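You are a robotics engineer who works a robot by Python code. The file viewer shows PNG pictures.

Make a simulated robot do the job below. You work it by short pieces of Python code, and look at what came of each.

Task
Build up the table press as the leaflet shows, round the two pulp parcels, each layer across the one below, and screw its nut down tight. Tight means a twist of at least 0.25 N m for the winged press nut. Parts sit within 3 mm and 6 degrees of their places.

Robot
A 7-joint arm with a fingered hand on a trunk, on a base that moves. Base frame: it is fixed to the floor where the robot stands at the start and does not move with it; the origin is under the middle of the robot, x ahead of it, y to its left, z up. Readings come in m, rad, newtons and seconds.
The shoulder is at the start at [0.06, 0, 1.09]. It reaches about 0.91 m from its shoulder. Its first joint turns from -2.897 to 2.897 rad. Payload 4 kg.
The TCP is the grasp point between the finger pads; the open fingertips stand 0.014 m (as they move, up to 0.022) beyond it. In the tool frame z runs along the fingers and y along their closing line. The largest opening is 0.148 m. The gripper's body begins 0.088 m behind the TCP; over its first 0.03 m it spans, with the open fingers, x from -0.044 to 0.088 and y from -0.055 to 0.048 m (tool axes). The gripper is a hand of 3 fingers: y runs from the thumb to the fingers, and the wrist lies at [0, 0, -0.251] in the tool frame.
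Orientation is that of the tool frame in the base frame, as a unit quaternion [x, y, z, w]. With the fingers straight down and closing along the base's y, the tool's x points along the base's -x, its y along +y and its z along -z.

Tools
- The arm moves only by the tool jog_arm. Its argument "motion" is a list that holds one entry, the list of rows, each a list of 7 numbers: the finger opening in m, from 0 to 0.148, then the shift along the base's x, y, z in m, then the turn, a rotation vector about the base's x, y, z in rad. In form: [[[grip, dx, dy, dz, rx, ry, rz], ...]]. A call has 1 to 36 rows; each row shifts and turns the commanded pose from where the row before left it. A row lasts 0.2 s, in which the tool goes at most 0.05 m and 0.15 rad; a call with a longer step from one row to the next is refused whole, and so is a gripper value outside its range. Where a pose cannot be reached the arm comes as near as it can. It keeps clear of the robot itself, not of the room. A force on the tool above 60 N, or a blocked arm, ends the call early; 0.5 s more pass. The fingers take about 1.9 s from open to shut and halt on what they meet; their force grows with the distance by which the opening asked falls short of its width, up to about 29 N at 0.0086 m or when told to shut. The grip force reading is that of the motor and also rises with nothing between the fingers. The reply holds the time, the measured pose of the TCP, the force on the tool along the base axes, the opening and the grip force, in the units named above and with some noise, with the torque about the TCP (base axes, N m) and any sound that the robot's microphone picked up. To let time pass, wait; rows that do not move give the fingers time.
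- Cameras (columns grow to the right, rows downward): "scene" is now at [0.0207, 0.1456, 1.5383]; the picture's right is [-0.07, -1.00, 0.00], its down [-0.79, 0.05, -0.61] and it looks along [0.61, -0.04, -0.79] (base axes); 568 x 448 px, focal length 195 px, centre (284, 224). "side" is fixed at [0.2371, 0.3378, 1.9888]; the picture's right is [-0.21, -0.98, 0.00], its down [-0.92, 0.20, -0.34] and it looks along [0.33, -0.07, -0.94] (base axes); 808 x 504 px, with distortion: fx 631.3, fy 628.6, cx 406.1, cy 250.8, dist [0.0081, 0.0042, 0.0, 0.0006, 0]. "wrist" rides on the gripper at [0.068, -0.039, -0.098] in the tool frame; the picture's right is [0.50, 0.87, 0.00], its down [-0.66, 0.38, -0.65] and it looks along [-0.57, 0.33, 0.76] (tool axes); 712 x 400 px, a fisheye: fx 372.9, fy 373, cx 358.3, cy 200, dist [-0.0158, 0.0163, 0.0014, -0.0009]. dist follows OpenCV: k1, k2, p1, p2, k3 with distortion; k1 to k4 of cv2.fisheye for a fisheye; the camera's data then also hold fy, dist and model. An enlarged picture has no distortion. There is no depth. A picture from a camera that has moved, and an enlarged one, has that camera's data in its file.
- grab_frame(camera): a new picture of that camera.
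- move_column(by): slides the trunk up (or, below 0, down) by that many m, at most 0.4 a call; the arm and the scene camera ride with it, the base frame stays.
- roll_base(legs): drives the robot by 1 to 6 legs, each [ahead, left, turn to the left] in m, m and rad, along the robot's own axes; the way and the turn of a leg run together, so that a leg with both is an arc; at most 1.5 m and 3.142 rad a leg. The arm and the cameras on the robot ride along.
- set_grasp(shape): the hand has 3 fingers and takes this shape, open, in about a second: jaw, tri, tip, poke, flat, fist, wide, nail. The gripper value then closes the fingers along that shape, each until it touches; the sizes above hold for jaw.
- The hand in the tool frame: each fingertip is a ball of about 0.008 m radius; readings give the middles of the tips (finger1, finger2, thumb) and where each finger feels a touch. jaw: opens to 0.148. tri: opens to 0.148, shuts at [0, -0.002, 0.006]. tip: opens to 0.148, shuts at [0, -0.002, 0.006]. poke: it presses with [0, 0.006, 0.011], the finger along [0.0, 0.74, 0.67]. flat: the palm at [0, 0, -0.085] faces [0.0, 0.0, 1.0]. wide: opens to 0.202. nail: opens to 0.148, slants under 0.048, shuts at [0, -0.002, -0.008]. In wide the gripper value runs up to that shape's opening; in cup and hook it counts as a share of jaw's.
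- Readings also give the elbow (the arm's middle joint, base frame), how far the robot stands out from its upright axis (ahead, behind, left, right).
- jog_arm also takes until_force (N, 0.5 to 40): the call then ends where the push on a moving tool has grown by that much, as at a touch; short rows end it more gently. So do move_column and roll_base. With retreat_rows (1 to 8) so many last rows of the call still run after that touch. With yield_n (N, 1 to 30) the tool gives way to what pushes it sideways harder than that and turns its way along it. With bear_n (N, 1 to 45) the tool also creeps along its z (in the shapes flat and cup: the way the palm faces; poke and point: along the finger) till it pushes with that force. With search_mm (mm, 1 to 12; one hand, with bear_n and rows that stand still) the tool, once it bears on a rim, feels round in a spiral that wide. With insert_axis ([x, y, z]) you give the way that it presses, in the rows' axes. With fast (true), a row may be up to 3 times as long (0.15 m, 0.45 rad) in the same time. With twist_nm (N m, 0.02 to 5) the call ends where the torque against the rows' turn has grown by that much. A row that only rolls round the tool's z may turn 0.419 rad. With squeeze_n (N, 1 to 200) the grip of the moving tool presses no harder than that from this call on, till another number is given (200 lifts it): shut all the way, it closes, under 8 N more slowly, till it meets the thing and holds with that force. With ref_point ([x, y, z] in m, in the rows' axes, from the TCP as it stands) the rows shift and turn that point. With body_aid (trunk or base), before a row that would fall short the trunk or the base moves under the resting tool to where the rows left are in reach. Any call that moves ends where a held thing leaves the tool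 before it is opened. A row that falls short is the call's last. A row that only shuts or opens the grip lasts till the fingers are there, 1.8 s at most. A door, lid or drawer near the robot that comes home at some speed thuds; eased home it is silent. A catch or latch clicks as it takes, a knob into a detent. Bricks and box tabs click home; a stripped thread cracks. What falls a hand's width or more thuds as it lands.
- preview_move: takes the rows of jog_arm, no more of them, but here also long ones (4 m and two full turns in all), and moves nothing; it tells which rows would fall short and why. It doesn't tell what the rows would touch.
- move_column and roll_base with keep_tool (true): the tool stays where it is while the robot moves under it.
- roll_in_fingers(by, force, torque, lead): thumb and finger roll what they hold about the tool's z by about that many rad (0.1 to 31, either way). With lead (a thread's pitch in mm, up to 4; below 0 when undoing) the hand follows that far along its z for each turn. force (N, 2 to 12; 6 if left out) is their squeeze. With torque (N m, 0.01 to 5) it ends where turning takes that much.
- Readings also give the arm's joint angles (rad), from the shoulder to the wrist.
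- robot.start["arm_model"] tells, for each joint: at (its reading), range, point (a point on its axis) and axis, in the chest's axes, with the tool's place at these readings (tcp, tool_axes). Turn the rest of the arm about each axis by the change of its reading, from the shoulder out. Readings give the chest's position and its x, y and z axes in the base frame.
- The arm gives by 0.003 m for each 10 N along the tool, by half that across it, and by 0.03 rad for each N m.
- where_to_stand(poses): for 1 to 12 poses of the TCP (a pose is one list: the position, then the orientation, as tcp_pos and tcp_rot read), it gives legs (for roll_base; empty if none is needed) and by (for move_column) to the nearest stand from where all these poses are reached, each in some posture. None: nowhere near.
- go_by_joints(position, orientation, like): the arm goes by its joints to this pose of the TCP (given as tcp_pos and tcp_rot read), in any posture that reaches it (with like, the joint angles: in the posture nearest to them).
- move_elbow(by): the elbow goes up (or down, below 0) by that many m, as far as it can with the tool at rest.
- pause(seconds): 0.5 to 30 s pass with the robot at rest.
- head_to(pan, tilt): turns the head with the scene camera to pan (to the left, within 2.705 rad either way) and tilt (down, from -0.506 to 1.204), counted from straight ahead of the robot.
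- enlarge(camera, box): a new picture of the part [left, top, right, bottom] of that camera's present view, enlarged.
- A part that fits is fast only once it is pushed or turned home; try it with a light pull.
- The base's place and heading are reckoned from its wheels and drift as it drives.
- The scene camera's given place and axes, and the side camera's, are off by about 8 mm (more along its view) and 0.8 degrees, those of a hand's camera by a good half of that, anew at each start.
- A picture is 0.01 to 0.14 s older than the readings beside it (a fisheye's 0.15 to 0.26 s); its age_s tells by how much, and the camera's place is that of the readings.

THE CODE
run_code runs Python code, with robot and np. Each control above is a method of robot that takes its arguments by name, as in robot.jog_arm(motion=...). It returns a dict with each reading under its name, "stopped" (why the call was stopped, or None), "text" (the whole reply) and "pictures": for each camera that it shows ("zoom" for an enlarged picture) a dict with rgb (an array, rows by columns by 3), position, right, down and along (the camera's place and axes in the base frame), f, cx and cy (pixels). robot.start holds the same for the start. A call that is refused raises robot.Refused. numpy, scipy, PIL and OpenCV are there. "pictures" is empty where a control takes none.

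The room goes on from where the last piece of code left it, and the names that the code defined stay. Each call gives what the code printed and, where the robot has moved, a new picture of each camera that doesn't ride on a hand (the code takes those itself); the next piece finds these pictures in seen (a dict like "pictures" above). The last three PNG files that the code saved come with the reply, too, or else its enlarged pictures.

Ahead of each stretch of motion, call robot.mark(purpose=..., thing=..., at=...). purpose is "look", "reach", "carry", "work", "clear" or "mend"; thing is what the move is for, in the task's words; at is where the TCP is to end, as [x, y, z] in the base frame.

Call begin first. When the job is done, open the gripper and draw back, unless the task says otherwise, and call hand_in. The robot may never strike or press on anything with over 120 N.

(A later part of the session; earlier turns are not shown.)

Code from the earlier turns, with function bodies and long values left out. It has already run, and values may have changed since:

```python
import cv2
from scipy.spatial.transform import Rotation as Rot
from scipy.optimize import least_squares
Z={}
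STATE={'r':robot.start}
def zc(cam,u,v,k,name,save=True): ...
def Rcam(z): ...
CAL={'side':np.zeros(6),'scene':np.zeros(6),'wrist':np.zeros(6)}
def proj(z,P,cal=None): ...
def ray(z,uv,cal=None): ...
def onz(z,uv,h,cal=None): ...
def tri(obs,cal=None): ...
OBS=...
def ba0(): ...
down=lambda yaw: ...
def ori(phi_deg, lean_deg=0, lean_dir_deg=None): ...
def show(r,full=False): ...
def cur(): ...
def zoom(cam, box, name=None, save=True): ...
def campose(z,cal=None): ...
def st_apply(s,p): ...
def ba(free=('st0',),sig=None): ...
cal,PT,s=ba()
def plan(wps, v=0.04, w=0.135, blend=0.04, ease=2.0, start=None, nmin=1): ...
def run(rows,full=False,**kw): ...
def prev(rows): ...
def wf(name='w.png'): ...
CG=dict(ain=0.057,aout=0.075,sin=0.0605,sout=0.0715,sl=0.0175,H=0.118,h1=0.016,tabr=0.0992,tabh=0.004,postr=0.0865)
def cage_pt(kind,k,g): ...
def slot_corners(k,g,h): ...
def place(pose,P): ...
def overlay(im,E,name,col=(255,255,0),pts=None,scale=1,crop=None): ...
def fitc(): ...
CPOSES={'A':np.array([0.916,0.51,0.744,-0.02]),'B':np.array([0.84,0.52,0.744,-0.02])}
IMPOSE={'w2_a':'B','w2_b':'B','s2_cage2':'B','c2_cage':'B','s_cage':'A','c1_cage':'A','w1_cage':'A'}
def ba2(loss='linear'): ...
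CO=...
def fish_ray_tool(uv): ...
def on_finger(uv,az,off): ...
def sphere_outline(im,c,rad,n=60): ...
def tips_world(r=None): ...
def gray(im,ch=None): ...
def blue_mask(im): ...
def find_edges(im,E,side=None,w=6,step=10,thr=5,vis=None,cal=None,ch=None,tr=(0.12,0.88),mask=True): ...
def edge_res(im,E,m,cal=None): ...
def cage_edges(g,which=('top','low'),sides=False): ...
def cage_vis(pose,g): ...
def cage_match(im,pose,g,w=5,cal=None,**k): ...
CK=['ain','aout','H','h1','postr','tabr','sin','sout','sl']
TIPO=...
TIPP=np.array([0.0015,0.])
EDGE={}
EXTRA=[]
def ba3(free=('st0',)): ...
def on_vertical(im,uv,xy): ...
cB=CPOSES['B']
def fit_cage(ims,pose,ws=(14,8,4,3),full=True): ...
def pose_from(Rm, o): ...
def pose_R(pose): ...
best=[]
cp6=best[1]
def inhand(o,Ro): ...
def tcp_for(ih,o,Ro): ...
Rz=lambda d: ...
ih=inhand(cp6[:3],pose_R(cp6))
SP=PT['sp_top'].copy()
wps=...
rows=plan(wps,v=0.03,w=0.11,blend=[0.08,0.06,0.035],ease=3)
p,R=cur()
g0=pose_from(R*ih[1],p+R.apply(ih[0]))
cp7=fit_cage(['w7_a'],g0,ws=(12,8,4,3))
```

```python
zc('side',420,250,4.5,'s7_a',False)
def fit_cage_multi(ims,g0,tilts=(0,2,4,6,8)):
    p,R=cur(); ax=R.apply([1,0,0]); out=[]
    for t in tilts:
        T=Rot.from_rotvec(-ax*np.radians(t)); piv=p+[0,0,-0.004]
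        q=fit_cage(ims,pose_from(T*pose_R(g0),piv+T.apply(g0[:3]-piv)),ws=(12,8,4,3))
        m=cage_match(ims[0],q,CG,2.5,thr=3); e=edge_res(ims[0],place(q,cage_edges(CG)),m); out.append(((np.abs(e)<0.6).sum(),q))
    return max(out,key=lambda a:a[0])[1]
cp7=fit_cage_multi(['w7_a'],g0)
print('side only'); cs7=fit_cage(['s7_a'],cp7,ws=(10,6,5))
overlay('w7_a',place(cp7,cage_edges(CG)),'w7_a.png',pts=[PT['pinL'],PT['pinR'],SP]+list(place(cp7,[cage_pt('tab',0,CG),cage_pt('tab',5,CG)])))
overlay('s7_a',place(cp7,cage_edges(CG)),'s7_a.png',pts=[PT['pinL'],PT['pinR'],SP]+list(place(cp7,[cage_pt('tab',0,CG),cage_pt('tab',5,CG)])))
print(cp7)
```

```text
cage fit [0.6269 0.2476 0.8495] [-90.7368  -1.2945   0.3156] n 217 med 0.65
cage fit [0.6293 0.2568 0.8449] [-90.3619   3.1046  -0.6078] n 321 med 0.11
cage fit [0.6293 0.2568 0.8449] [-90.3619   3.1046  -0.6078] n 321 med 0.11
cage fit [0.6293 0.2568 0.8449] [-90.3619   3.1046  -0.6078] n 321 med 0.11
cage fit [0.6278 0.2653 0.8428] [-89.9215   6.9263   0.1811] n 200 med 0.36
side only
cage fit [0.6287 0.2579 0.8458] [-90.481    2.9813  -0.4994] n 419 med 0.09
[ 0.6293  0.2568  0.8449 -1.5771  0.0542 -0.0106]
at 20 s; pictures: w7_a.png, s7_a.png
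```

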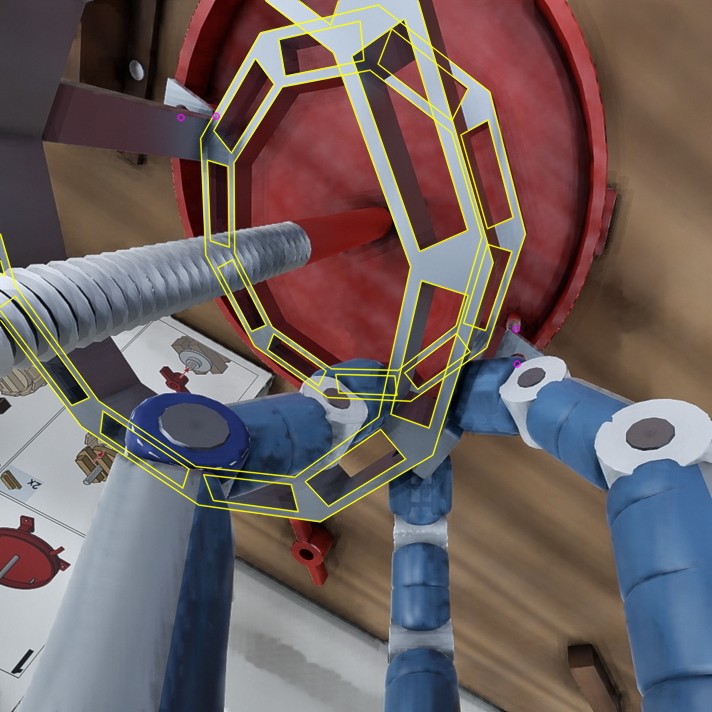

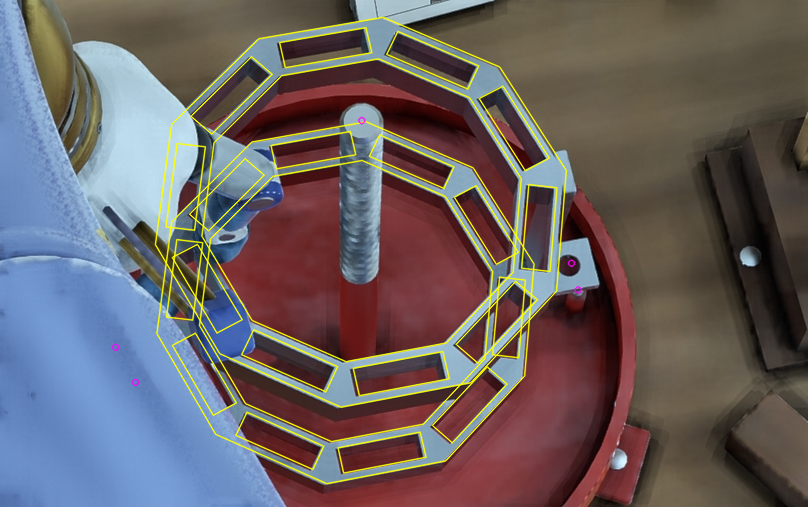

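```python
import inspect
def ba3(free=('st0','st9'),nfev=25):
    names=list(OBS); P0=np.array([PT[n] if n in PT else tri(OBS[n])[0] for n in names]); pk=list(CPOSES); ln=[len(CPOSES[k]) for k in pk]; npk=sum(ln); nk=len(CK); nf=3*len(free)
    def un(x):
        cal=dict(CAL); cal.update({'side':x[0:6],'scene':x[6:12],'wrist':x[12:18]}); tp=x[18:20]; i=20
        cal.update(zip(free,x[i:i+nf].reshape(-1,3))); i+=nf
        g=dict(CG); g.update(zip(CK,x[i:i+nk])); i+=nk
        return cal,dict(zip(pk,np.split(x[i:i+npk],np.cumsum(ln)[:-1]))),g,x[i+npk:].reshape(-1,3),tp
    ims=sorted({im for n in names for im,_ in OBS[n]})
    idx={im:[(i,uv) for i,n in enumerate(names) for m,uv in OBS[n] if m==im] for im in ims}
    CT=[c for c in CO if c[1] in('tab','post')]
    def res(x):
        cal,cp,g,P,tp=un(x); o=[]; E=cage_edges(g); EW={k:place(v,E) for k,v in cp.items()}
        for im,m in EDGE.items(): o.append(edge_res(im,EW[IMPOSE[im]],m,cal)/((1.0 if Z[im]['cam']=='wrist' else 0.6)*np.sqrt(max(len(m),40)/40)))
        for c in CT: o.append((proj(c[0],place(cp[IMPOSE[c[0]]],cage_pt(c[1],c[2],g)),cal)-c[3])/(1.3 if c[1]=='tab' else 2.5))
        for im in ims:
            ii=[i for i,_ in idx[im]]; uv=np.array([u for _,u in idx[im]],float)
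            o.append(((proj(im,P[ii],cal)-uv)/Z[im].get('sg',1.2)).ravel())
        for im,p,uv,sg in TIPO:
            q=p+np.r_[p[:2]/np.linalg.norm(p[:2])*tp[0],tp[1]]; z=Z[im]
            o.append((proj(im,st_apply(cal['st%d'%z['stand']],z['tcp']+Rot.from_quat(z['rot']).apply(q)),cal)-uv)/sg)
        o.append((tp-[0.0015,0])/0.001)
        for c,s in (('side',1.2),('scene',1),('wrist',.55)): o+=[cal[c][:3]/(0.009*s),cal[c][3:]/(np.array([.005,.005,.01])*s)]
        for f in free: o.append(cal[f]/np.array([.006,.006,.01]))
        D=dict(zip(names,P))
        o.append([(D[a][2]-D[b][2])/0.0005 for a,b in (('pinL','pinR'),('scrL','scrR'),('F1','F5'),('F1','F3'),('F1','B1'),('p1a','p2a'),('p2a','p2b'),('b1a','b1b'))])
        o.append(((D['pinL']+D['pinR'])/2-D['sp_top'])[:2]/0.0003)
        o.append([(np.linalg.norm(D['pinL']-D['pinR'])/2-g['tabr'])/0.0003,(cp['A'][2]-cp['B'][2])/0.0001])
        for f in EXTRA: o.append(f(cal,cp,g,D))
        return np.concatenate(o)
    x0=np.r_[CAL['side'],CAL['scene'],CAL['wrist'],TIPP,np.concatenate([CAL[f] for f in free]),[CG[k] for k in CK],np.concatenate([CPOSES[k] for k in pk]),P0.ravel()]
    s=least_squares(res,x0,loss='soft_l1',x_scale=0.001,max_nfev=nfev)
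    cal,cp,g,P,tp=un(s.x); CAL.update(cal); CPOSES.update(cp); CG.update({k:float(v) for k,v in g.items()}); PT.update(dict(zip(names,P))); TIPP[:]=tp
    s.sd=np.sqrt(np.diag(np.linalg.pinv(s.jac.T@s.jac))); return s
zc('wrist',440,135,6,'w7_pin'); zc('wrist',300,270,4,'w7_nut'); zc('side',440,255,6,'s7_pin')
```

```text
at 20 s; pictures: w7_pin.png, w7_nut.png, s7_pin.png
```

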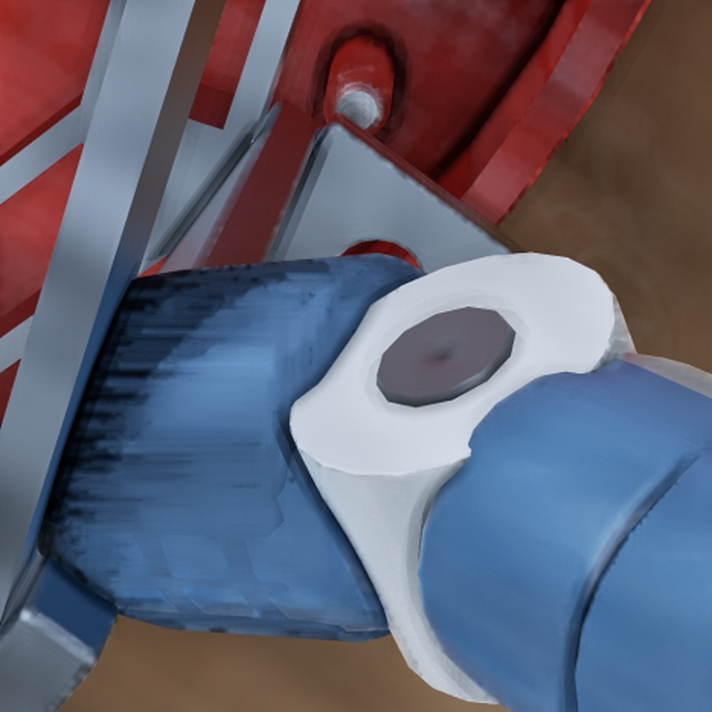

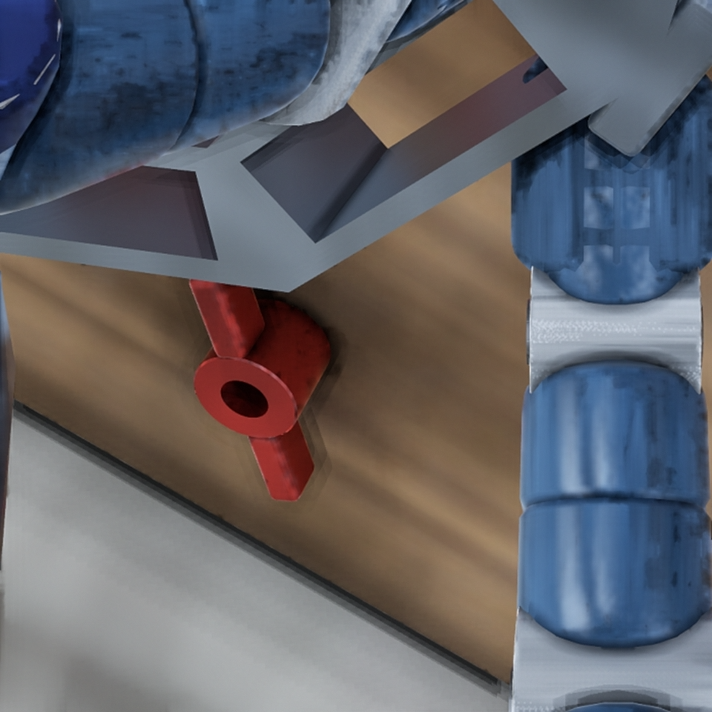

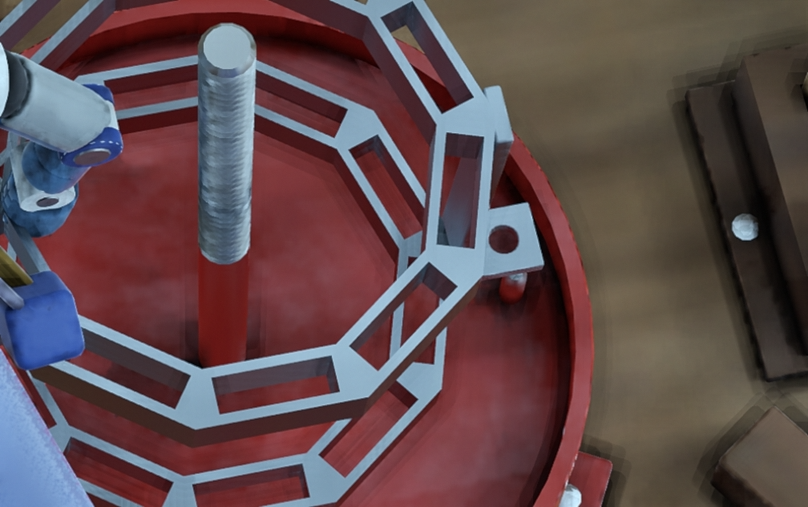

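```python
OBS['pinL']+=[('w7_pin',(357,110))]; Z['w7_pin']['sg']=3
OBS['nut']+=[('w7_nut',(244,399))]; Z['w7_nut']['sg']=2
OBS['sp_top']+=[('s7_pin',(227,47))]; OBS['rackscr']+=[('s7_pin',(745,227)),('w7_a',(136,70))]
CO+=[('s7_pin','tab',0,(503,239))]
CPOSES['C']=cp7.copy()
for im in ('w7_a','s7_a','s7_pin'): IMPOSE[im]='C'
for im in ('w7_a','s7_a'): EDGE[im]=cage_match(im,cp7 if im[0]=='w' else cs7,CG,2.5,thr=3)
IMPOSE['w4_a']='B'; EDGE['w4_a']=cage_match('w4_a',CPOSES['B'],CG,3,thr=3)
s=ba3(); print(CAL,CPOSES,{k:round(v,4) for k,v in CG.items()},TIPP,s.cost); print(s.sd[:50])
for im,m in EDGE.items(): e=edge_res(im,place(CPOSES[IMPOSE[im]],cage_edges(CG)),m); print(im,len(m),np.median(np.abs(e)).round(2),end='; ')
for n in ('sp_top','pinL','pinR','nut','rackscr'): print(n,PT[n],[np.round(proj(im,PT[n])-uv,1).tolist() for im,uv in OBS[n]])
print(proj('s7_pin',place(CPOSES['C'],cage_pt('tab',0,CG))))
```

```text
{'side': array([ 0.0061,  0.0017,  0.0049, -0.0073, -0.0012,  0.0046]), 'scene': array([-0.0033,  0.006 ,  0.0082, -0.0035,  0.0035,  0.0123]), 'wrist': array([ 0.0032,  0.0016, -0.004 , -0.0014,  0.0025,  0.003 ]), 'st0': array([ 0.0012,  0.0009, -0.0009]), 'st1': array([0., 0., 0.]), 'st9': array([-0.0007,  0.0014,  0.0009])} {'A': array([ 0.9174,  0.5098,  0.7449, -0.0242]), 'B': array([ 0.8265,  0.5157,  0.7449, -0.0163]), 'C': array([ 0.6284,  0.2579,  0.846 , -1.5791,  0.0529, -0.0098])} {'ain': 0.06, 'aout': 0.0772, 'sin': 0.0631, 'sout': 0.0741, 'sl': 0.0174, 'H': 0.1184, 'h1': 0.0129, 'tabr': 0.0984, 'tabh': 0.004, 'postr': 0.0834} [ 0.0028 -0.0015] 96.26489259694867
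[0.0008 0.0008 0.001  0.001  0.001  0.0016 0.0009 0.0011 0.0009 0.0009 0.0012 0.0014 0.0004 0.0005 0.0008 0.0004 0.0009 0.0012 0.0005 0.0014 0.0004
 0.0004 0.0009 0.0003 0.0004 0.0011 0.0001 0.0001 0.0007 0.0007 0.0009 0.0003 0.0001 0.0001 0.     0.0003 0.0003 0.0017 0.0015 0.0002 0.0002 0.0017
 0.0011 0.0003 0.0003 0.0017 0.0015 0.001  0.0009 0.0004]
s_cage 417 0.08; c1_cage 224 0.15; w1_cage 257 0.22; w_cage 286 0.23; c_cage 194 0.18; w3_a 470 0.17; w3_wide 284 0.15; s3_cage 146 0.1; c3_cage 154 0.15; w7_a 320 0.17; s7_a 418 0.1; w4_a 336 0.24; sp_top [0.6263 0.2516 1.0523] [[-0.0, -0.3], [-0.4, -0.2], [-0.4, 0.5], [-0.0, -0.9], [0.3, -2.3], [0.7, -0.6]]
pinL [0.6264 0.3496 0.8126] [[1.1, 0.2], [0.2, 0.4], [0.4, 2.8], [0.3, -0.0], [-0.7, -0.8], [4.4, 4.1]]
pinR [0.6263 0.1529 0.8126] [[-0.9, 0.1], [-0.2, 0.3], [3.0, 2.1], [-1.3, -0.6], [-0.5, -1.1]]
nut [0.9571 0.3254 0.7742] [[0.5, 0.3], [1.2, 0.5], [0.5, 0.8], [-0.5, 1.2], [4.1, 1.9]]
rackscr [0.6441 0.0621 0.7552] [[0.5, 0.0], [-1.3, -1.0], [0.3, -0.6], [0.3, -0.1], [3.7, -0.4]]
[503.1323 238.9008]
at 20 s; pictures: none, as the robot has not moved
```

```python
SP=np.r_[(PT['pinL'][:2]+PT['pinR'][:2])/2,PT['sp_top'][2]]; print(SP)
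cC=CPOSES['C']; ih=inhand(cC[:3],pose_R(cC))
wps=[tcp_for(ih,[SP[0],SP[1],0.83],Rz(-90)),tcp_for(ih,[SP[0],SP[1],0.817],Rz(-90))]
r=run(plan(wps,v=0.012,w=0.03,blend=0.005,ease=1.5)+[[0,0,0,0,0,0,0]]*2)
zc('wrist',330,140,1.5,'w8_a',False); zc('side',420,255,4.5,'s8_a',False); zc('side',440,255,6,'s8_pin',False)
p,R=cur(); g0=pose_from(R*ih[1],p+R.apply(ih[0])); print('expected',g0)
cp8=fit_cage_multi(['w8_a'],g0,(0,2)); cs8=fit_cage(['s8_a'],cp8,ws=(8,6,5)); cb8=fit_cage(['w8_a','s8_a'],cp8,ws=(5,4))
for c in (cp8,cs8,cb8): print(place(c,[cage_pt('tab',5,CG),cage_pt('tab',0,CG)])-[PT['pinL'],PT['pinR']])
overlay('s8_pin',[],'s8_pin.png',pts=[PT['pinR']]+list(place(cb8,[cage_pt('tab',0,CG)])),scale=2,crop=(350,100,700,400))
```

```text
[0.6264 0.2512 1.0523]
t 21.8 stop None | tcp [0.6273 0.3262 0.9284] phi 90.66 zaxis [-0.0043 -0.3215 -0.9469] | F [-0.3, -0.6, -4.5] M [0.3, -0.03, 0.01] gap 0.0203 gf 28.8
expected [ 0.6268  0.2527  0.818  -1.5613  0.0046  0.0056]
cage fit [0.6255 0.2528 0.8189] [-89.9526   0.2189   0.2208] n 318 med 0.14
cage fit [0.6255 0.2528 0.8189] [-89.9526   0.2189   0.2208] n 318 med 0.14
cage fit [0.6256 0.2529 0.8184] [-89.9715   0.3474   0.2495] n 441 med 0.08
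cage fit [0.6254 0.2528 0.8189] [-89.9707   0.2571   0.2315] n 758 med 0.13
[[-0.001   0.0015  0.0106]
 [-0.0008  0.0015  0.0099]]
[[-0.0008  0.0016  0.0104]
 [-0.0007  0.0017  0.0092]]
[[-0.001   0.0015  0.0107]
 [-0.0008  0.0016  0.0098]]
at 22 s; pictures: scene, side, s8_pin.png
```

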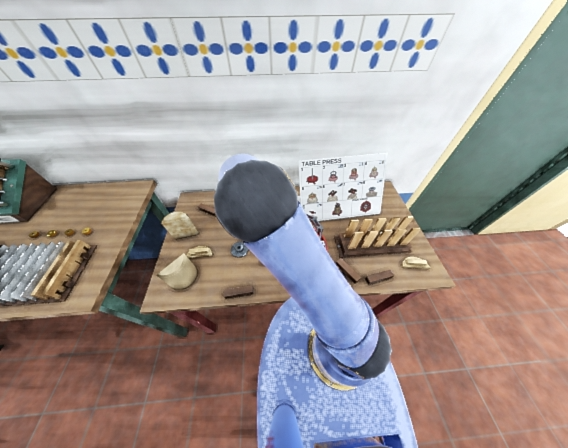

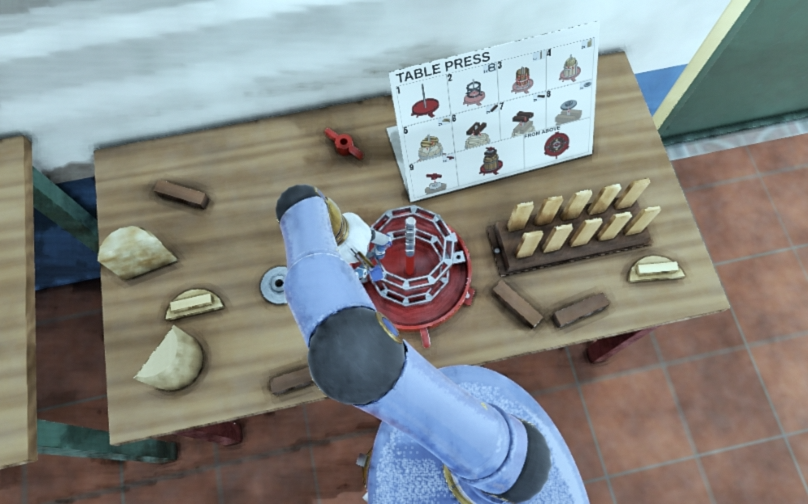

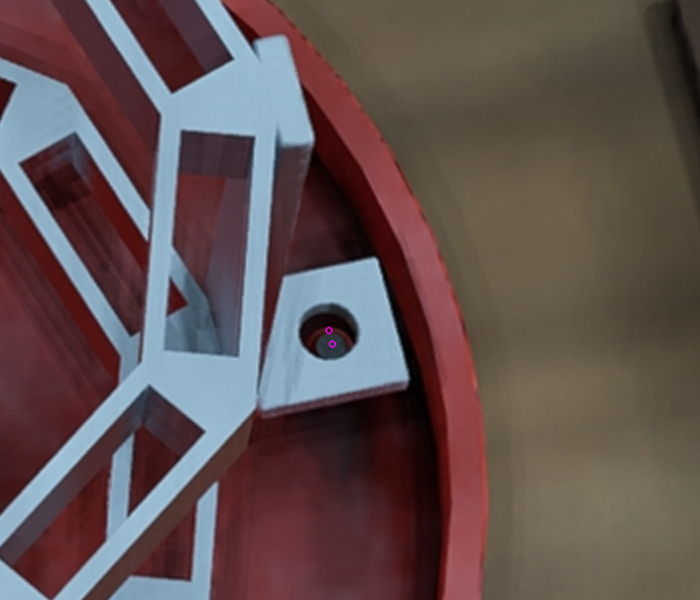

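```python
robot.mark(purpose="carry",thing="hoop frame",at=[0.628,0.3245,0.902])
rows=[[0,0.0009,-0.0017,-0.002,0,0,0]]+[[0,0,0,-0.002,0,0,0]]+[[0,0,0,-0.003,0,0,0]]*10
r=run(rows,until_force=4.5)
zc('wrist',330,140,1.5,'w9_a',False); zc('side',420,262,4.5,'s9_a',False)
p,R=cur(); ih=(ih[0],ih[1]); g0=cb8.copy(); g0[:3]+=p-Z['w8_a']['tcp']
cs9=fit_cage(['s9_a'],g0,ws=(10,6,5)); cp9=fit_cage(['w9_a'],cs9,ws=(8,5,3))
overlay('s9_a',[],'s9_a.png',scale=1.3)
```

```text
t 24.4 stop stopped in row 10: the force on the tool changed by as much as was asked; the commanded pose now lies on the row's line, as far along as the tool got | tcp [0.6273 0.3257 0.9039] phi 90.52 zaxis [-0.0026 -0.3237 -0.9462] | F [0.0, -0.1, -2.8] M [0.28, -0.03, -0.02] gap 0.0204 gf 29.2
cage fit [0.6261 0.251  0.7951] [-90.0409  -0.0259  -0.0054] n 428 med 0.12
cage fit [0.6271 0.2517 0.7938] [-89.9046  -0.0645  -0.1062] n 317 med 0.13
at 24 s; pictures: scene, side, s9_a.png
```

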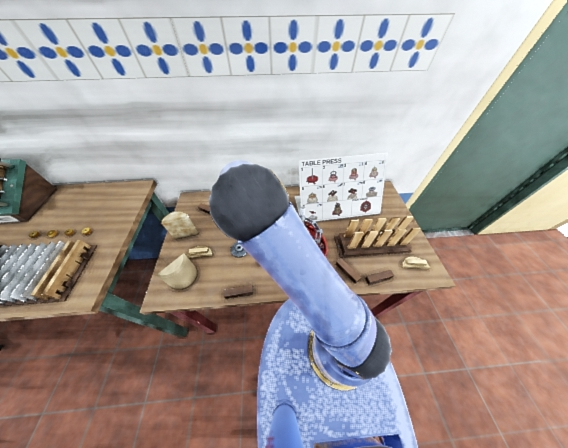

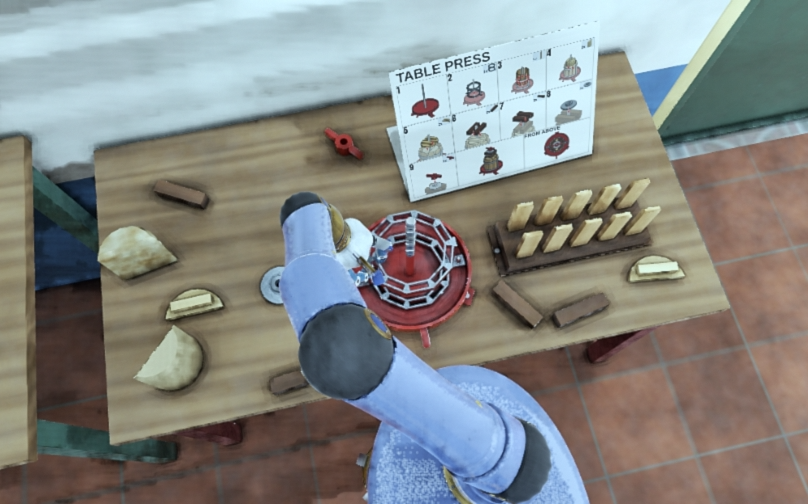

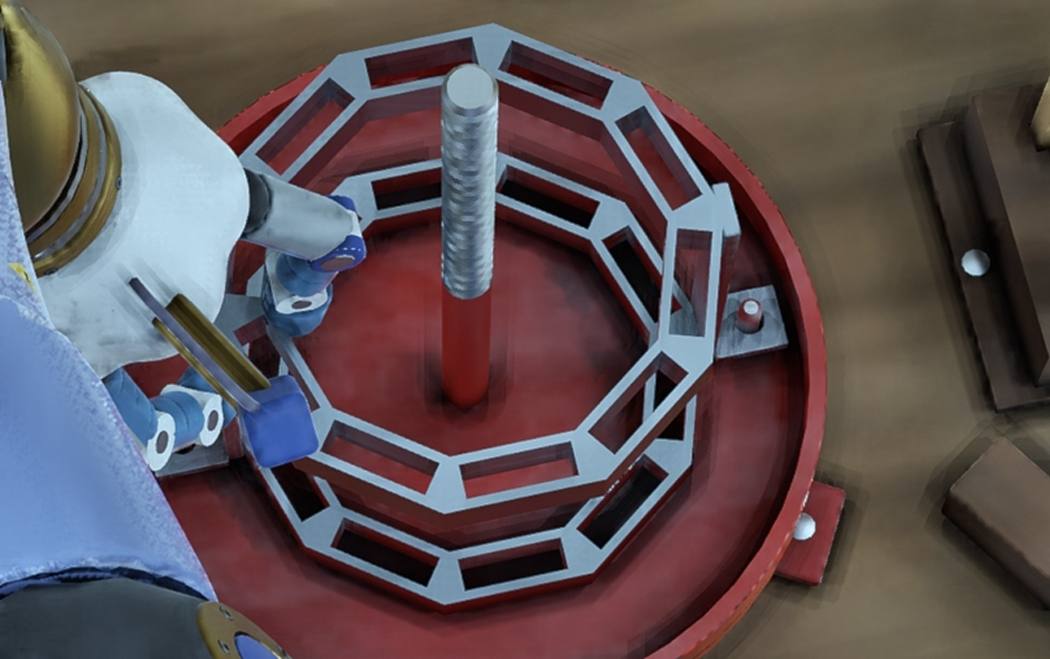

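```python
zc('side',545,228,6,'s9_rackL'); zc('side',610,212,6,'s9_rackR'); zc('scene',378,238,6,'c9_rack')
```

```text
at 24 s; pictures: s9_rackL.png, s9_rackR.png, c9_rack.png
```

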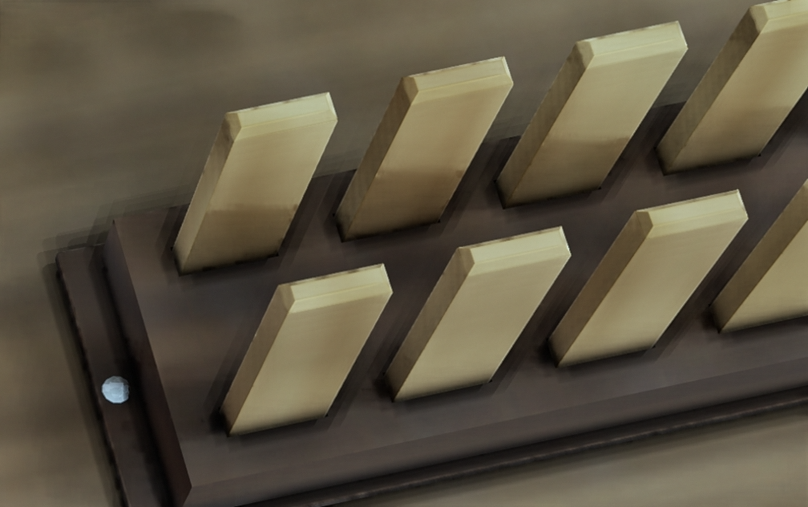

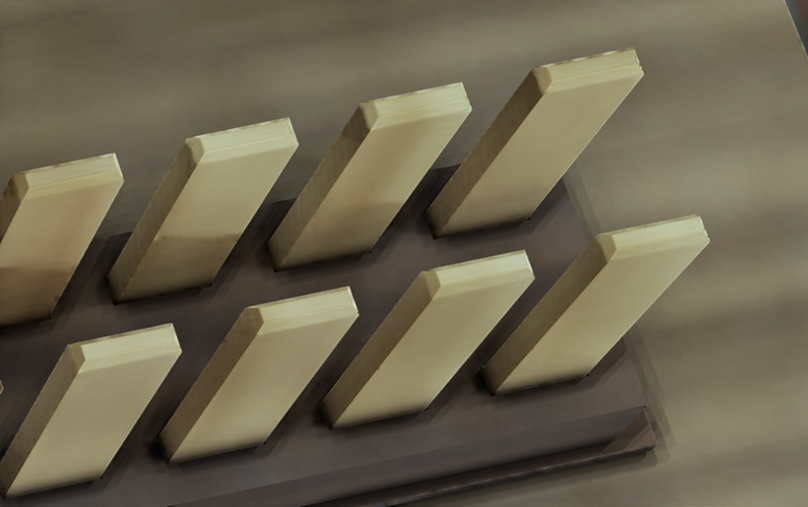

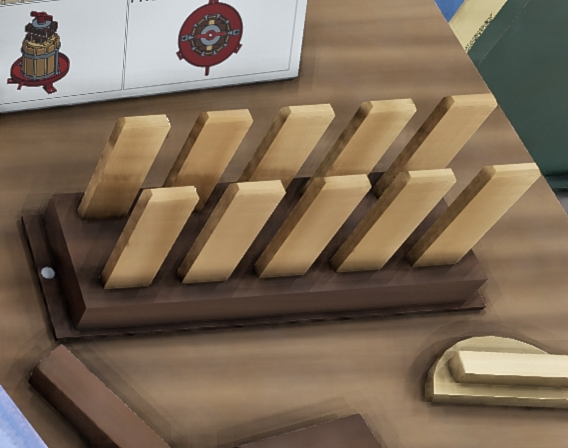

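```python
from scipy.spatial import ConvexHull
ST=dict(W=0.032,T=0.008,c=0.0015,ch=0.004,L=0.146)
def stave_verts(d,L=None):
    # origin at the top centre, x = thickness, y = width, z up
    L=L or d['L']; V=[]
    for z,k in ((0,d['c']),(-d['ch'],0),(-L+d['ch'],0),(-L,d['c'])):
        V+=[[sx*(d['T']/2-k),sy*(d['W']/2-k),z] for sx,sy in((1,1),(-1,1),(-1,-1),(1,-1))]
    return np.array(V)
def sil_idx(im,V,cal=None):
    h=ConvexHull(proj(im,V,cal)).vertices; return np.array([(h[i],h[(i+1)%len(h)]) for i in range(len(h))])
def sil_match(im,V,w,bright=True,ch=None,vis=None,thr=3,step=8,**k):
    I=sil_idx(im,V); E=V[I]; R,t=campose(Z[im]); c=V.mean(0); S=[]
    for e in E:
        n=np.cross(e[0]-t,e[1]-t); n/=np.linalg.norm(n); n*=np.sign(n@(c-t)); S.append(n*(1 if bright else -1))
    return I,find_edges(im,E,None if bright is None else S,w=w,ch=ch,vis=vis,thr=thr,step=step,**k)
def sil_res(im,V,M,cal=None): return edge_res(im,V[M[0]],M[1],cal)
RK={}
for i in range(5):
    RK['F%d'%(i+1)]=np.array([0.6195,0.0205-0.0578*i,0.8985,0,0,0]); RK['B%d'%(i+1)]=np.array([0.678,0.0205-0.0578*i,0.8985,0,0,0])
def rack_vis(name,im):
    others=[place(RK[k],stave_verts(ST,0.115)) for k in RK if k[0]=='F' and k!=name]
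    hulls=[cv2.convexHull(proj(im,V).astype(np.float32)) for V in others] if name[0]=='B' else []
    def vis(p,tc):
        if p[2]<0.80: return False
        u=tuple(proj(im,p).astype(float)); return all(cv2.pointPolygonTest(h,u,True)<-4 for h in hulls)
    return vis
rims=['s9_rackL','s9_rackR','c9_rack','w_rack','c_rack']; ks=list(RK); dk=['W','T','c','ch']
for w in (9,5,3):
    MM={(k,im):sil_match(im,place(RK[k],stave_verts(ST,0.115)),w if im[0]!='c' else max(2.5,w/2),vis=rack_vis(k,im),thr=2) for k in ks for im in rims}
    def res(x):
        d=dict(ST); d.update(zip(dk,x[1:5])); V=stave_verts(d,0.115); o=[]
        for i,k in enumerate(ks):
            q=x[5+5*i:10+5*i]; Vw=place(np.r_[q[:2],x[0],q[2:]],V); o+=[sil_res(im,Vw,MM[k,im]) for im in rims]; o.append(q[2:]/0.02)
        return np.concatenate(o)
    x0=np.r_[RK['F1'][2],[ST[k] for k in dk],np.concatenate([RK[k][[0,1,3,4,5]] for k in ks])]
    s=least_squares(res,x0,loss='cauchy',f_scale=0.7,x_scale=0.001,max_nfev=15); ST.update(zip(dk,map(float,s.x[1:5])))
    for i,k in enumerate(ks): q=s.x[5+5*i:10+5*i]; RK[k]=np.r_[q[:2],s.x[0],q[2:]]
print(ST,np.median(np.abs(s.fun)))
for k in ks: print(k,RK[k][:3],np.degrees(RK[k][3:]).round(2))
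for im in ('s9_rackL','w_rack'):
    Es=[]
    for k in ks: V=place(RK[k],stave_verts(ST,0.115)); Es+=list(V[sil_idx(im,V)])
    overlay(im,Es,'o_'+im+'.png',col=(255,0,0))
print('rack top',on_vertical('c9_rack',(128,287),RK['F1'][:2]-[0.004,0]))
```

```text
{'W': 0.032438582701760345, 'T': 0.00548907519604189, 'c': 0.0022902080213154942, 'ch': 0.005984081187082482, 'L': 0.146} 0.18332863162687174
F1 [0.6188 0.0194 0.8988] [0.42 0.6  1.07]
B1 [0.6785 0.0195 0.8988] [0.17 0.4  0.99]
F2 [ 0.6187 -0.0385  0.8988] [0.26 0.28 0.45]
B2 [ 0.6784 -0.0382  0.8988] [-0.2  -0.22  0.16]
F3 [ 0.6186 -0.0968  0.8988] [-0.28 -0.14 -0.23]
B3 [ 0.6783 -0.0965  0.8988] [-0.17 -0.67 -0.63]
F4 [ 0.6185 -0.1549  0.8988] [-0.7  -0.2  -0.28]
B4 [ 0.6783 -0.1549  0.8988] [-0.08 -0.25 -0.51]
F5 [ 0.6184 -0.213   0.8988] [-0.73 -0.16 -0.37]
B5 [ 0.6782 -0.2133  0.8988] [ 0.3   0.46 -0.15]
rack top [0.6123 0.0163 0.7812]
at 24 s; pictures: o_s9_rackL.png, o_w_rack.png
```

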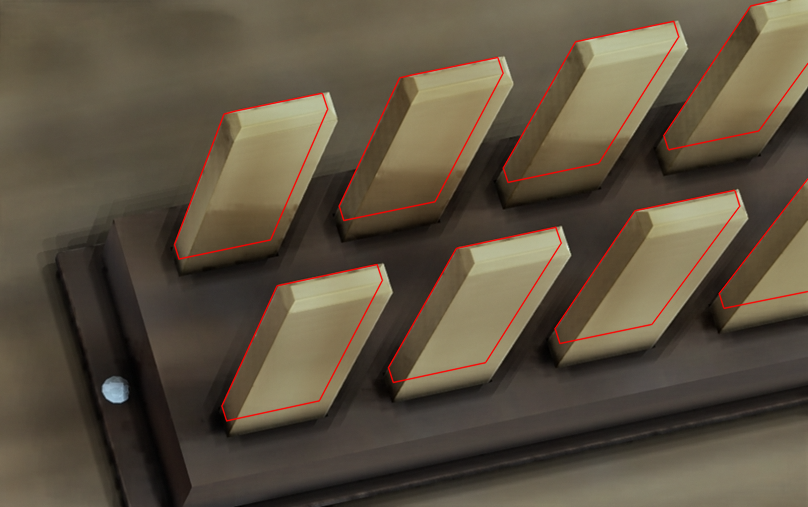

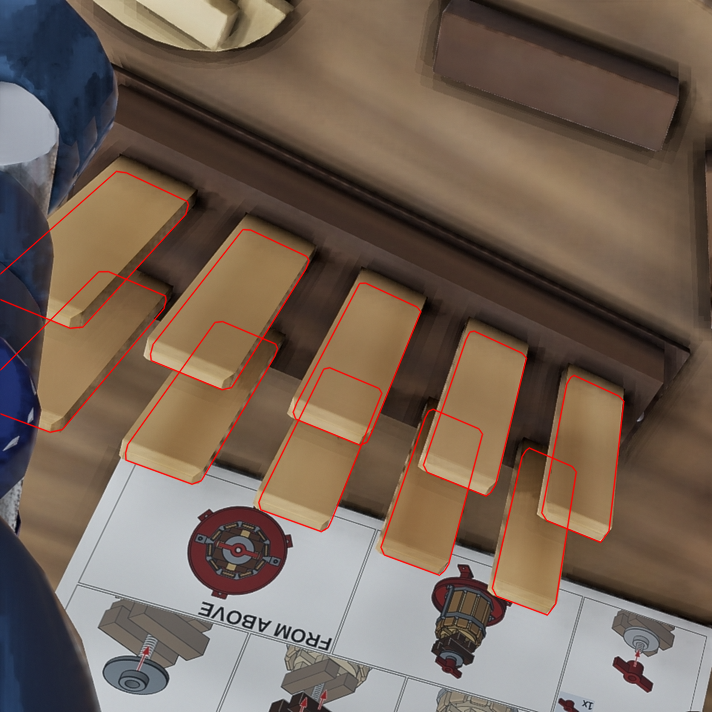

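```python
ST.update(W=0.033,T=0.009,c=0.0015,ch=0.004)
def grid(x): 
    return {('FB'[j]+str(i+1)):np.array([x[0]+j*x[4]+i*x[3]*np.sin(x[5]),x[1]-i*x[3]+j*x[4]*np.sin(x[5]),x[2],x[5],0,0]) for i in range(5) for j in range(2)}
gx=np.array([0.6175,0.0185,0.8985,0.0581,0.0597,0.0])
for w in (8,5,3):
    RK=grid(gx)
    MM={(k,im):sil_match(im,place(RK[k],stave_verts(ST,0.125)),w if im[0]!='c' else max(2.5,w/2),vis=rack_vis(k,im),thr=2) for k in ks for im in rims}
    def res(x):
        d=dict(ST); d.update(zip(dk,x[6:])); V=stave_verts(d,0.125); G=grid(x)
        return np.concatenate([sil_res(im,place(G[k],V),MM[k,im]) for k in ks for im in rims])
    s=least_squares(res,np.r_[gx,[ST[k] for k in dk]],loss='cauchy',f_scale=1.0,x_scale=0.001,max_nfev=15); gx=s.x[:6]; ST.update(zip(dk,map(float,s.x[6:])))
    print(gx,ST,np.median(np.abs(s.fun)))
RK=grid(gx)
for im in ('s9_rackL','w_rack'):
    Es=[]
    for k in ks: V=place(RK[k],stave_verts(ST,0.125)); Es+=list(V[sil_idx(im,V)])
    overlay(im,Es,'o_'+im+'.png',col=(255,0,0))
```

```text
[ 0.6168  0.018   0.8992  0.0579  0.0599 -0.0009] {'W': 0.03400728468304187, 'T': 0.01022715994562779, 'c': 0.0031222769764646836, 'ch': 0.0076815994642041845, 'L': 0.146} 0.15716600008648024
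[ 0.6167  0.018   0.8995  0.058   0.0599 -0.0008] {'W': 0.03411473732638552, 'T': 0.010125866503915813, 'c': 0.003294277070635568, 'ch': 0.007772916956288369, 'L': 0.146} 0.14065109390737088
[ 0.6167  0.018   0.8994  0.058   0.0599 -0.0008] {'W': 0.03413294306807565, 'T': 0.010110948122330272, 'c': 0.003251886321634034, 'ch': 0.007729997965170319, 'L': 0.146} 0.13617731957260848
at 24 s; pictures: o_s9_rackL.png, o_w_rack.png
```

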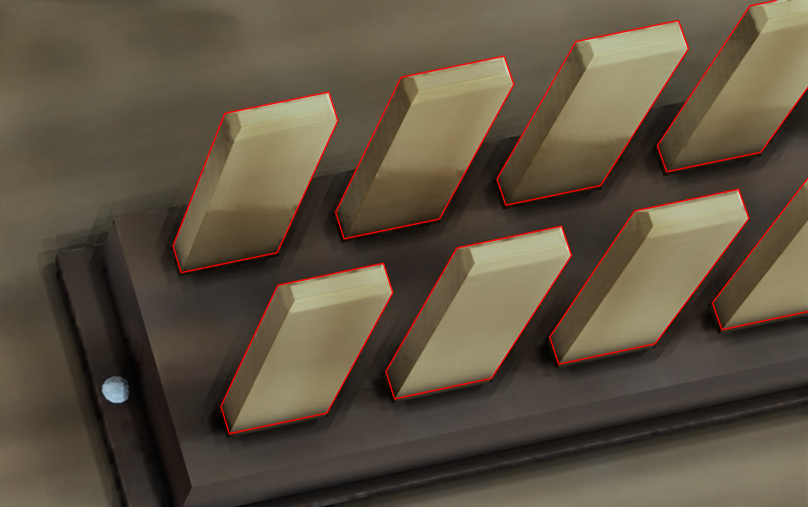

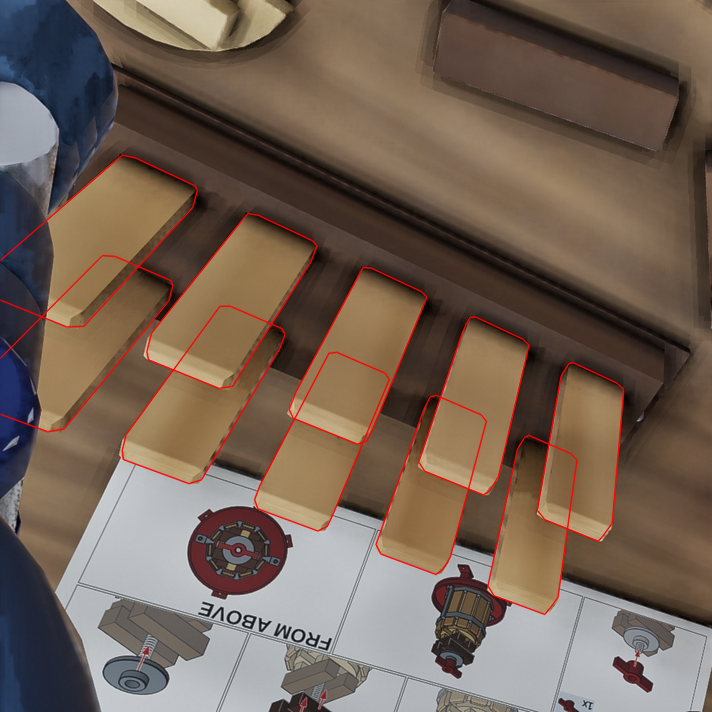

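```python
def tool_ray(im,uv):
    z=Z[im]; t,d=ray(im,uv); R=Rot.from_quat(z['rot']); return R.inv().apply(t-z['tcp']),R.inv().apply(d)
def on_finger(im,uv,az,off):
    t,d=tool_ray(im,uv); az=np.radians(az); e=np.array([np.cos(az),np.sin(az),0]); n=np.array([-e[1],e[0],0])
    if n@t<0: n=-n
    p=t+d*(off-n@t)/(n@d); return np.round([p@e,p[2]],4)
for off in (0.009,0.011):
    print(off,'r.0163 thumb pip',on_finger('w5_a',(115,422),-90,off),'outer',on_finger('w5_a',(41,420),-90,off),'dip',on_finger('w5_a',(276,394),-90,off),'f1 pip',on_finger('w5_a',(623,433),30,off),on_finger('w5_a',(696,430),30,off),'dip',on_finger('w5_a',(492,371),30,off))
    print(off,'r.0325 thumb pip',on_finger('w3_wide',(120,254),-90,off),'outer',on_finger('w3_wide',(56,255),-90,off),'dip',on_finger('w3_wide',(250,221),-90,off),'f1 pip',on_finger('w3_wide',(613,262),30,off),'dip',on_finger('w3_wide',(507,207),30,off))
```

```text
0.009 r.0163 thumb pip [ 0.0493 -0.0421] outer [ 0.0571 -0.047 ] dip [ 0.0272 -0.0173] f1 pip [ 0.048  -0.0433] [ 0.0557 -0.0476] dip [ 0.0343 -0.0137]
0.009 r.0325 thumb pip [ 0.058  -0.0453] outer [ 0.0651 -0.0508] dip [ 0.0402 -0.017 ] f1 pip [ 0.0578 -0.047 ] dip [ 0.0483 -0.0162]
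0.011 r.0163 thumb pip [ 0.0489 -0.0442] outer [ 0.0564 -0.0489] dip [ 0.0276 -0.0203] f1 pip [ 0.0475 -0.0453] [ 0.055  -0.0494] dip [ 0.0343 -0.0168]
0.011 r.0325 thumb pip [ 0.0572 -0.0473] outer [ 0.0641 -0.0526] dip [ 0.0401 -0.02  ] f1 pip [ 0.057  -0.0488] dip [ 0.0479 -0.0192]
at 24 s; pictures: none, as the robot has not moved
```

```python
def hand_spheres(gap):
    r=gap/2+0.008; S=[]
    pip=(np.interp(r,[0.008,0.0163,0.0325,0.055,0.082],[0.0445,0.049,0.0575,0.065,0.067]),-0.045); dip=(np.interp(r,[0.008,0.0163,0.0325,0.082],[0.025,0.033,0.047,0.080]),-0.017)
    ch=np.array([(0.04,-0.088),pip,dip,(r,0.0057)])
    for az in np.radians([30,150,-90]):
        for k in range(3):
            for t in np.linspace(0,1,7):
                q=ch[k]+t*(ch[k+1]-ch[k]); S.append([q[0]*np.cos(az),q[0]*np.sin(az),q[1],0.0095 if k<2 else 0.0095-0.0015*t])
    for zz in (-0.095,-0.11,-0.126):
        for a in np.radians(np.arange(0,360,15)): S.append([0.040*np.cos(a),0.040*np.sin(a),zz,0.010])
        for a in np.radians(np.arange(0,360,30)): S.append([0.022*np.cos(a),0.022*np.sin(a),zz,0.010])
        S.append([0,0,zz,0.01])
    for zz in np.arange(-0.16,-0.30,-0.02): S.append([0,0,zz,0.045])
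    S+=[[0.070,-0.040,-0.108,0.02],[0.055,-0.032,-0.118,0.01]]
    return np.array(S)
def seg_dist(P,a,b):
    d=b-a; t=np.clip((P-a)@d/(d@d),0,1); return np.linalg.norm(P-a-t[:,None]*d,axis=1)
def cyl_dist(P,c,rad,z0,z1):
    h=np.hypot(P[:,0]-c[0],P[:,1]-c[1])-rad; v=np.maximum(P[:,2]-z1,z0-P[:,2]); return np.where((h<0)&(v<0),np.maximum(h,v),np.hypot(np.maximum(h,0),np.maximum(v,0)))
def walk(rows,start=None,sub=3):
    p,R=start or cur(); g=STATE['grip']
    for row in rows:
        for k in range(sub):
            p=p+np.array(row[1:4])/sub; R=Rot.from_rotvec(np.array(row[4:])/sub)*R; yield p,R,row[0]
def clearance(rows,held=None,start=None,gap=None):
    """least clearance of the hand (and held points, tool frame) to the spindle"""
    mh=(9,0);mo=(9,0)
    for i,(p,R,g) in enumerate(walk(rows,start)):
        S=hand_spheres(g if gap is None else gap); d=(cyl_dist(p+R.apply(S[:,:3]),SP,0.008,0.79,SP[2])-S[:,3]).min(); mh=min(mh,(round(d,4),i//3))
        if held is not None: mo=min(mo,(round(cyl_dist(p+R.apply(held),SP,0.008,0.79,SP[2]).min(),4),i//3))
    print(len(rows),'rows; spindle clearance hand',mh,'held',mo)
ST['L']=0.150
GD=0.0088   # TCP below the stave top
def pick_pose(k,phi=0):
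    q=RK[k]; e=np.array([np.cos(np.radians(phi)),np.sin(np.radians(phi)),0]); return q[:3]+e*0.003-[0,0,GD],ori(phi+np.degrees(q[3]))
pk,Rk=pick_pose('F1')
p,R=cur()
STATE['grip']=0.04
rows=plan([(p+[0,0.006,0.05],R,0.04),([0.585,0.325,1.075],ori(65,8,90),0.036),([0.575,0.17,1.09],ori(25),0.034),(pk+[0,0,0.08],Rk,0.034),(pk,Rk,0.034)],v=[0.025,0.04,0.045,0.045,0.022],blend=[0.02,0.06,0.06,0.045])
clearance(rows); prev(rows); print(pk)
```

```text
21 rows; spindle clearance hand (np.float64(0.0185), 8) held (9, 0)
21 rows; every row is in reach
fingertips at the last pose, as now bent (base frame): [[0.626, 0.031, 0.887], [0.626, 0.003, 0.887], [0.602, 0.017, 0.886]]
[0.6197 0.018  0.8906]
at 24 s; pictures: scene, side
```

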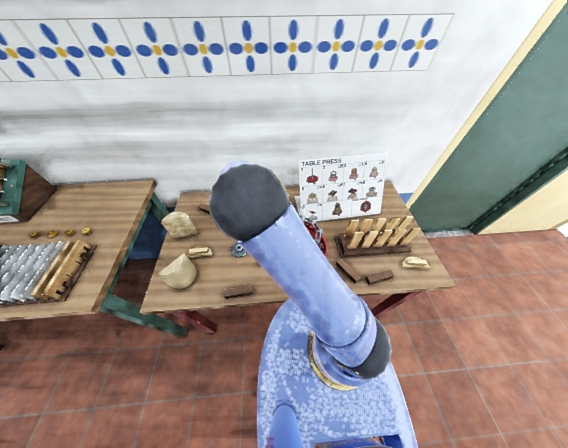

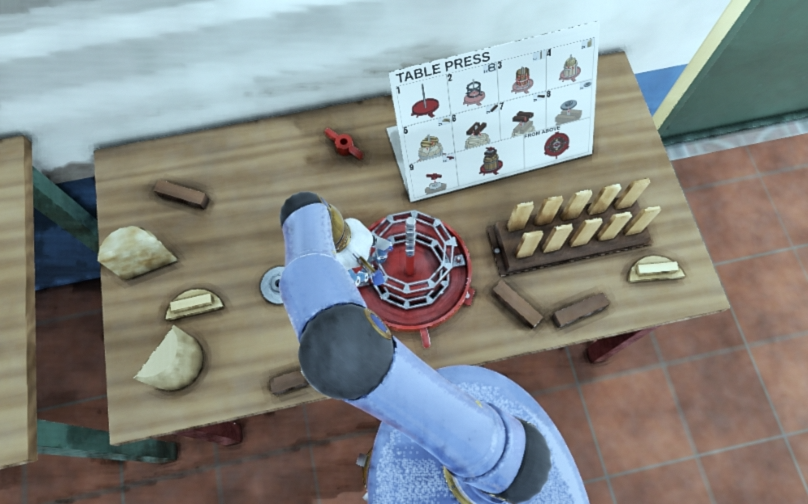

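```python
robot.mark(purpose="clear",thing="hoop frame",at=[0.627,0.332,0.955])
r=run([[0.04,0,0,0,0,0,0]])
p,R=cur(); pa=pk+[0.0025,0,0]
rows=plan([(p+[0,0.006,0.05],R,0.04),([0.585,0.325,1.075],ori(65,8,90),0.036),([0.575,0.17,1.09],ori(25),0.034),(pa+[0,0,0.08],Rk,0.034),(pa,Rk,0.034)],v=[0.025,0.04,0.045,0.045,0.02],blend=[0.02,0.06,0.06,0.045])
robot.mark(purpose="reach",thing="stave",at=pk.tolist())
r=run(rows+[[0.034,0,0,0,0,0,0]],True); print('err',cur()[0]-pa)
zc('wrist',356,150,1.6,'w10_a',False); zc('side',412,255,5,'s10_cage',False); zc('scene',299,235,6,'c10_cage',False)
V=place(RK['F1'],stave_verts(ST)); overlay('w10_a',V[sil_idx('w10_a',V)],'w10_a.png',col=(255,0,0))
cD=fit_cage(['s10_cage','c10_cage'],np.array([0.6264,0.2512,0.7945,-np.pi/2]),ws=(8,5,4),full=False)
overlay('s10_cage',place(cD,cage_edges(CG)),'s10.png')
```

```text
t 25.6 stop None | tcp [0.6273 0.3254 0.9039] phi 90.52 zaxis [-0.0026 -0.3237 -0.9462] | F [1.8, 0.1, -0.4] M [0.01, 0.0, 0.02] gap 0.0422 gf 0.0
t 30.1 stop None | tcp [0.6214 0.0185 0.8909] phi 0.08 zaxis [-0.0042  0.0042 -1.    ] | F [-0.2, -0.2, -0.3] M [0.04, 0.01, 0.03] gap 0.0339 gf 0.0
clock: 30.1
tcp_pos: [0.6214, 0.0185, 0.8909]
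tcp_rot: [0.707, 0.708, 0.0, -0.003]
force: [-0.2, -0.2, -0.3]
moment: [0.04, 0.01, 0.03]
finger_gap: 0.0339
grasp_force: 0.0
shape: jaw
fingertips: [[0.0221, 0.0129, 0.0064], [-0.0204, 0.0119, 0.0059], [0.0, -0.0247, 0.0063]]
joint angles: [-0.236, 0.668, -0.864, 1.969, 0.691, 0.834, -1.023]
elbow: [0.4673, 0.2239, 1.3385]
joints allow a turn about the tool's z of: [4.363, -3.491]
trunk travel left (down, up): [-0.525, 0.065]
robot x, y, heading: [0.1771, 0.1974, -0.002]
stands out: [0.497, 0.315, 0.328, 0.287]
chest position: [0.1809, 0.1994, 1.0901]
chest axes: [[1.0, -0.0039, -0.0001], [0.0039, 1.0, -0.0001], [0.0001, 0.0001, 1.0]]
head pan, tilt: [-0.068, 0.918]
err [-0.0008  0.0005  0.0003]
cage fit [0.6259 0.2509 0.7957] [-90.0133] n 691 med 0.16
at 30 s; pictures: scene, side, w10_a.png, s10.png
```

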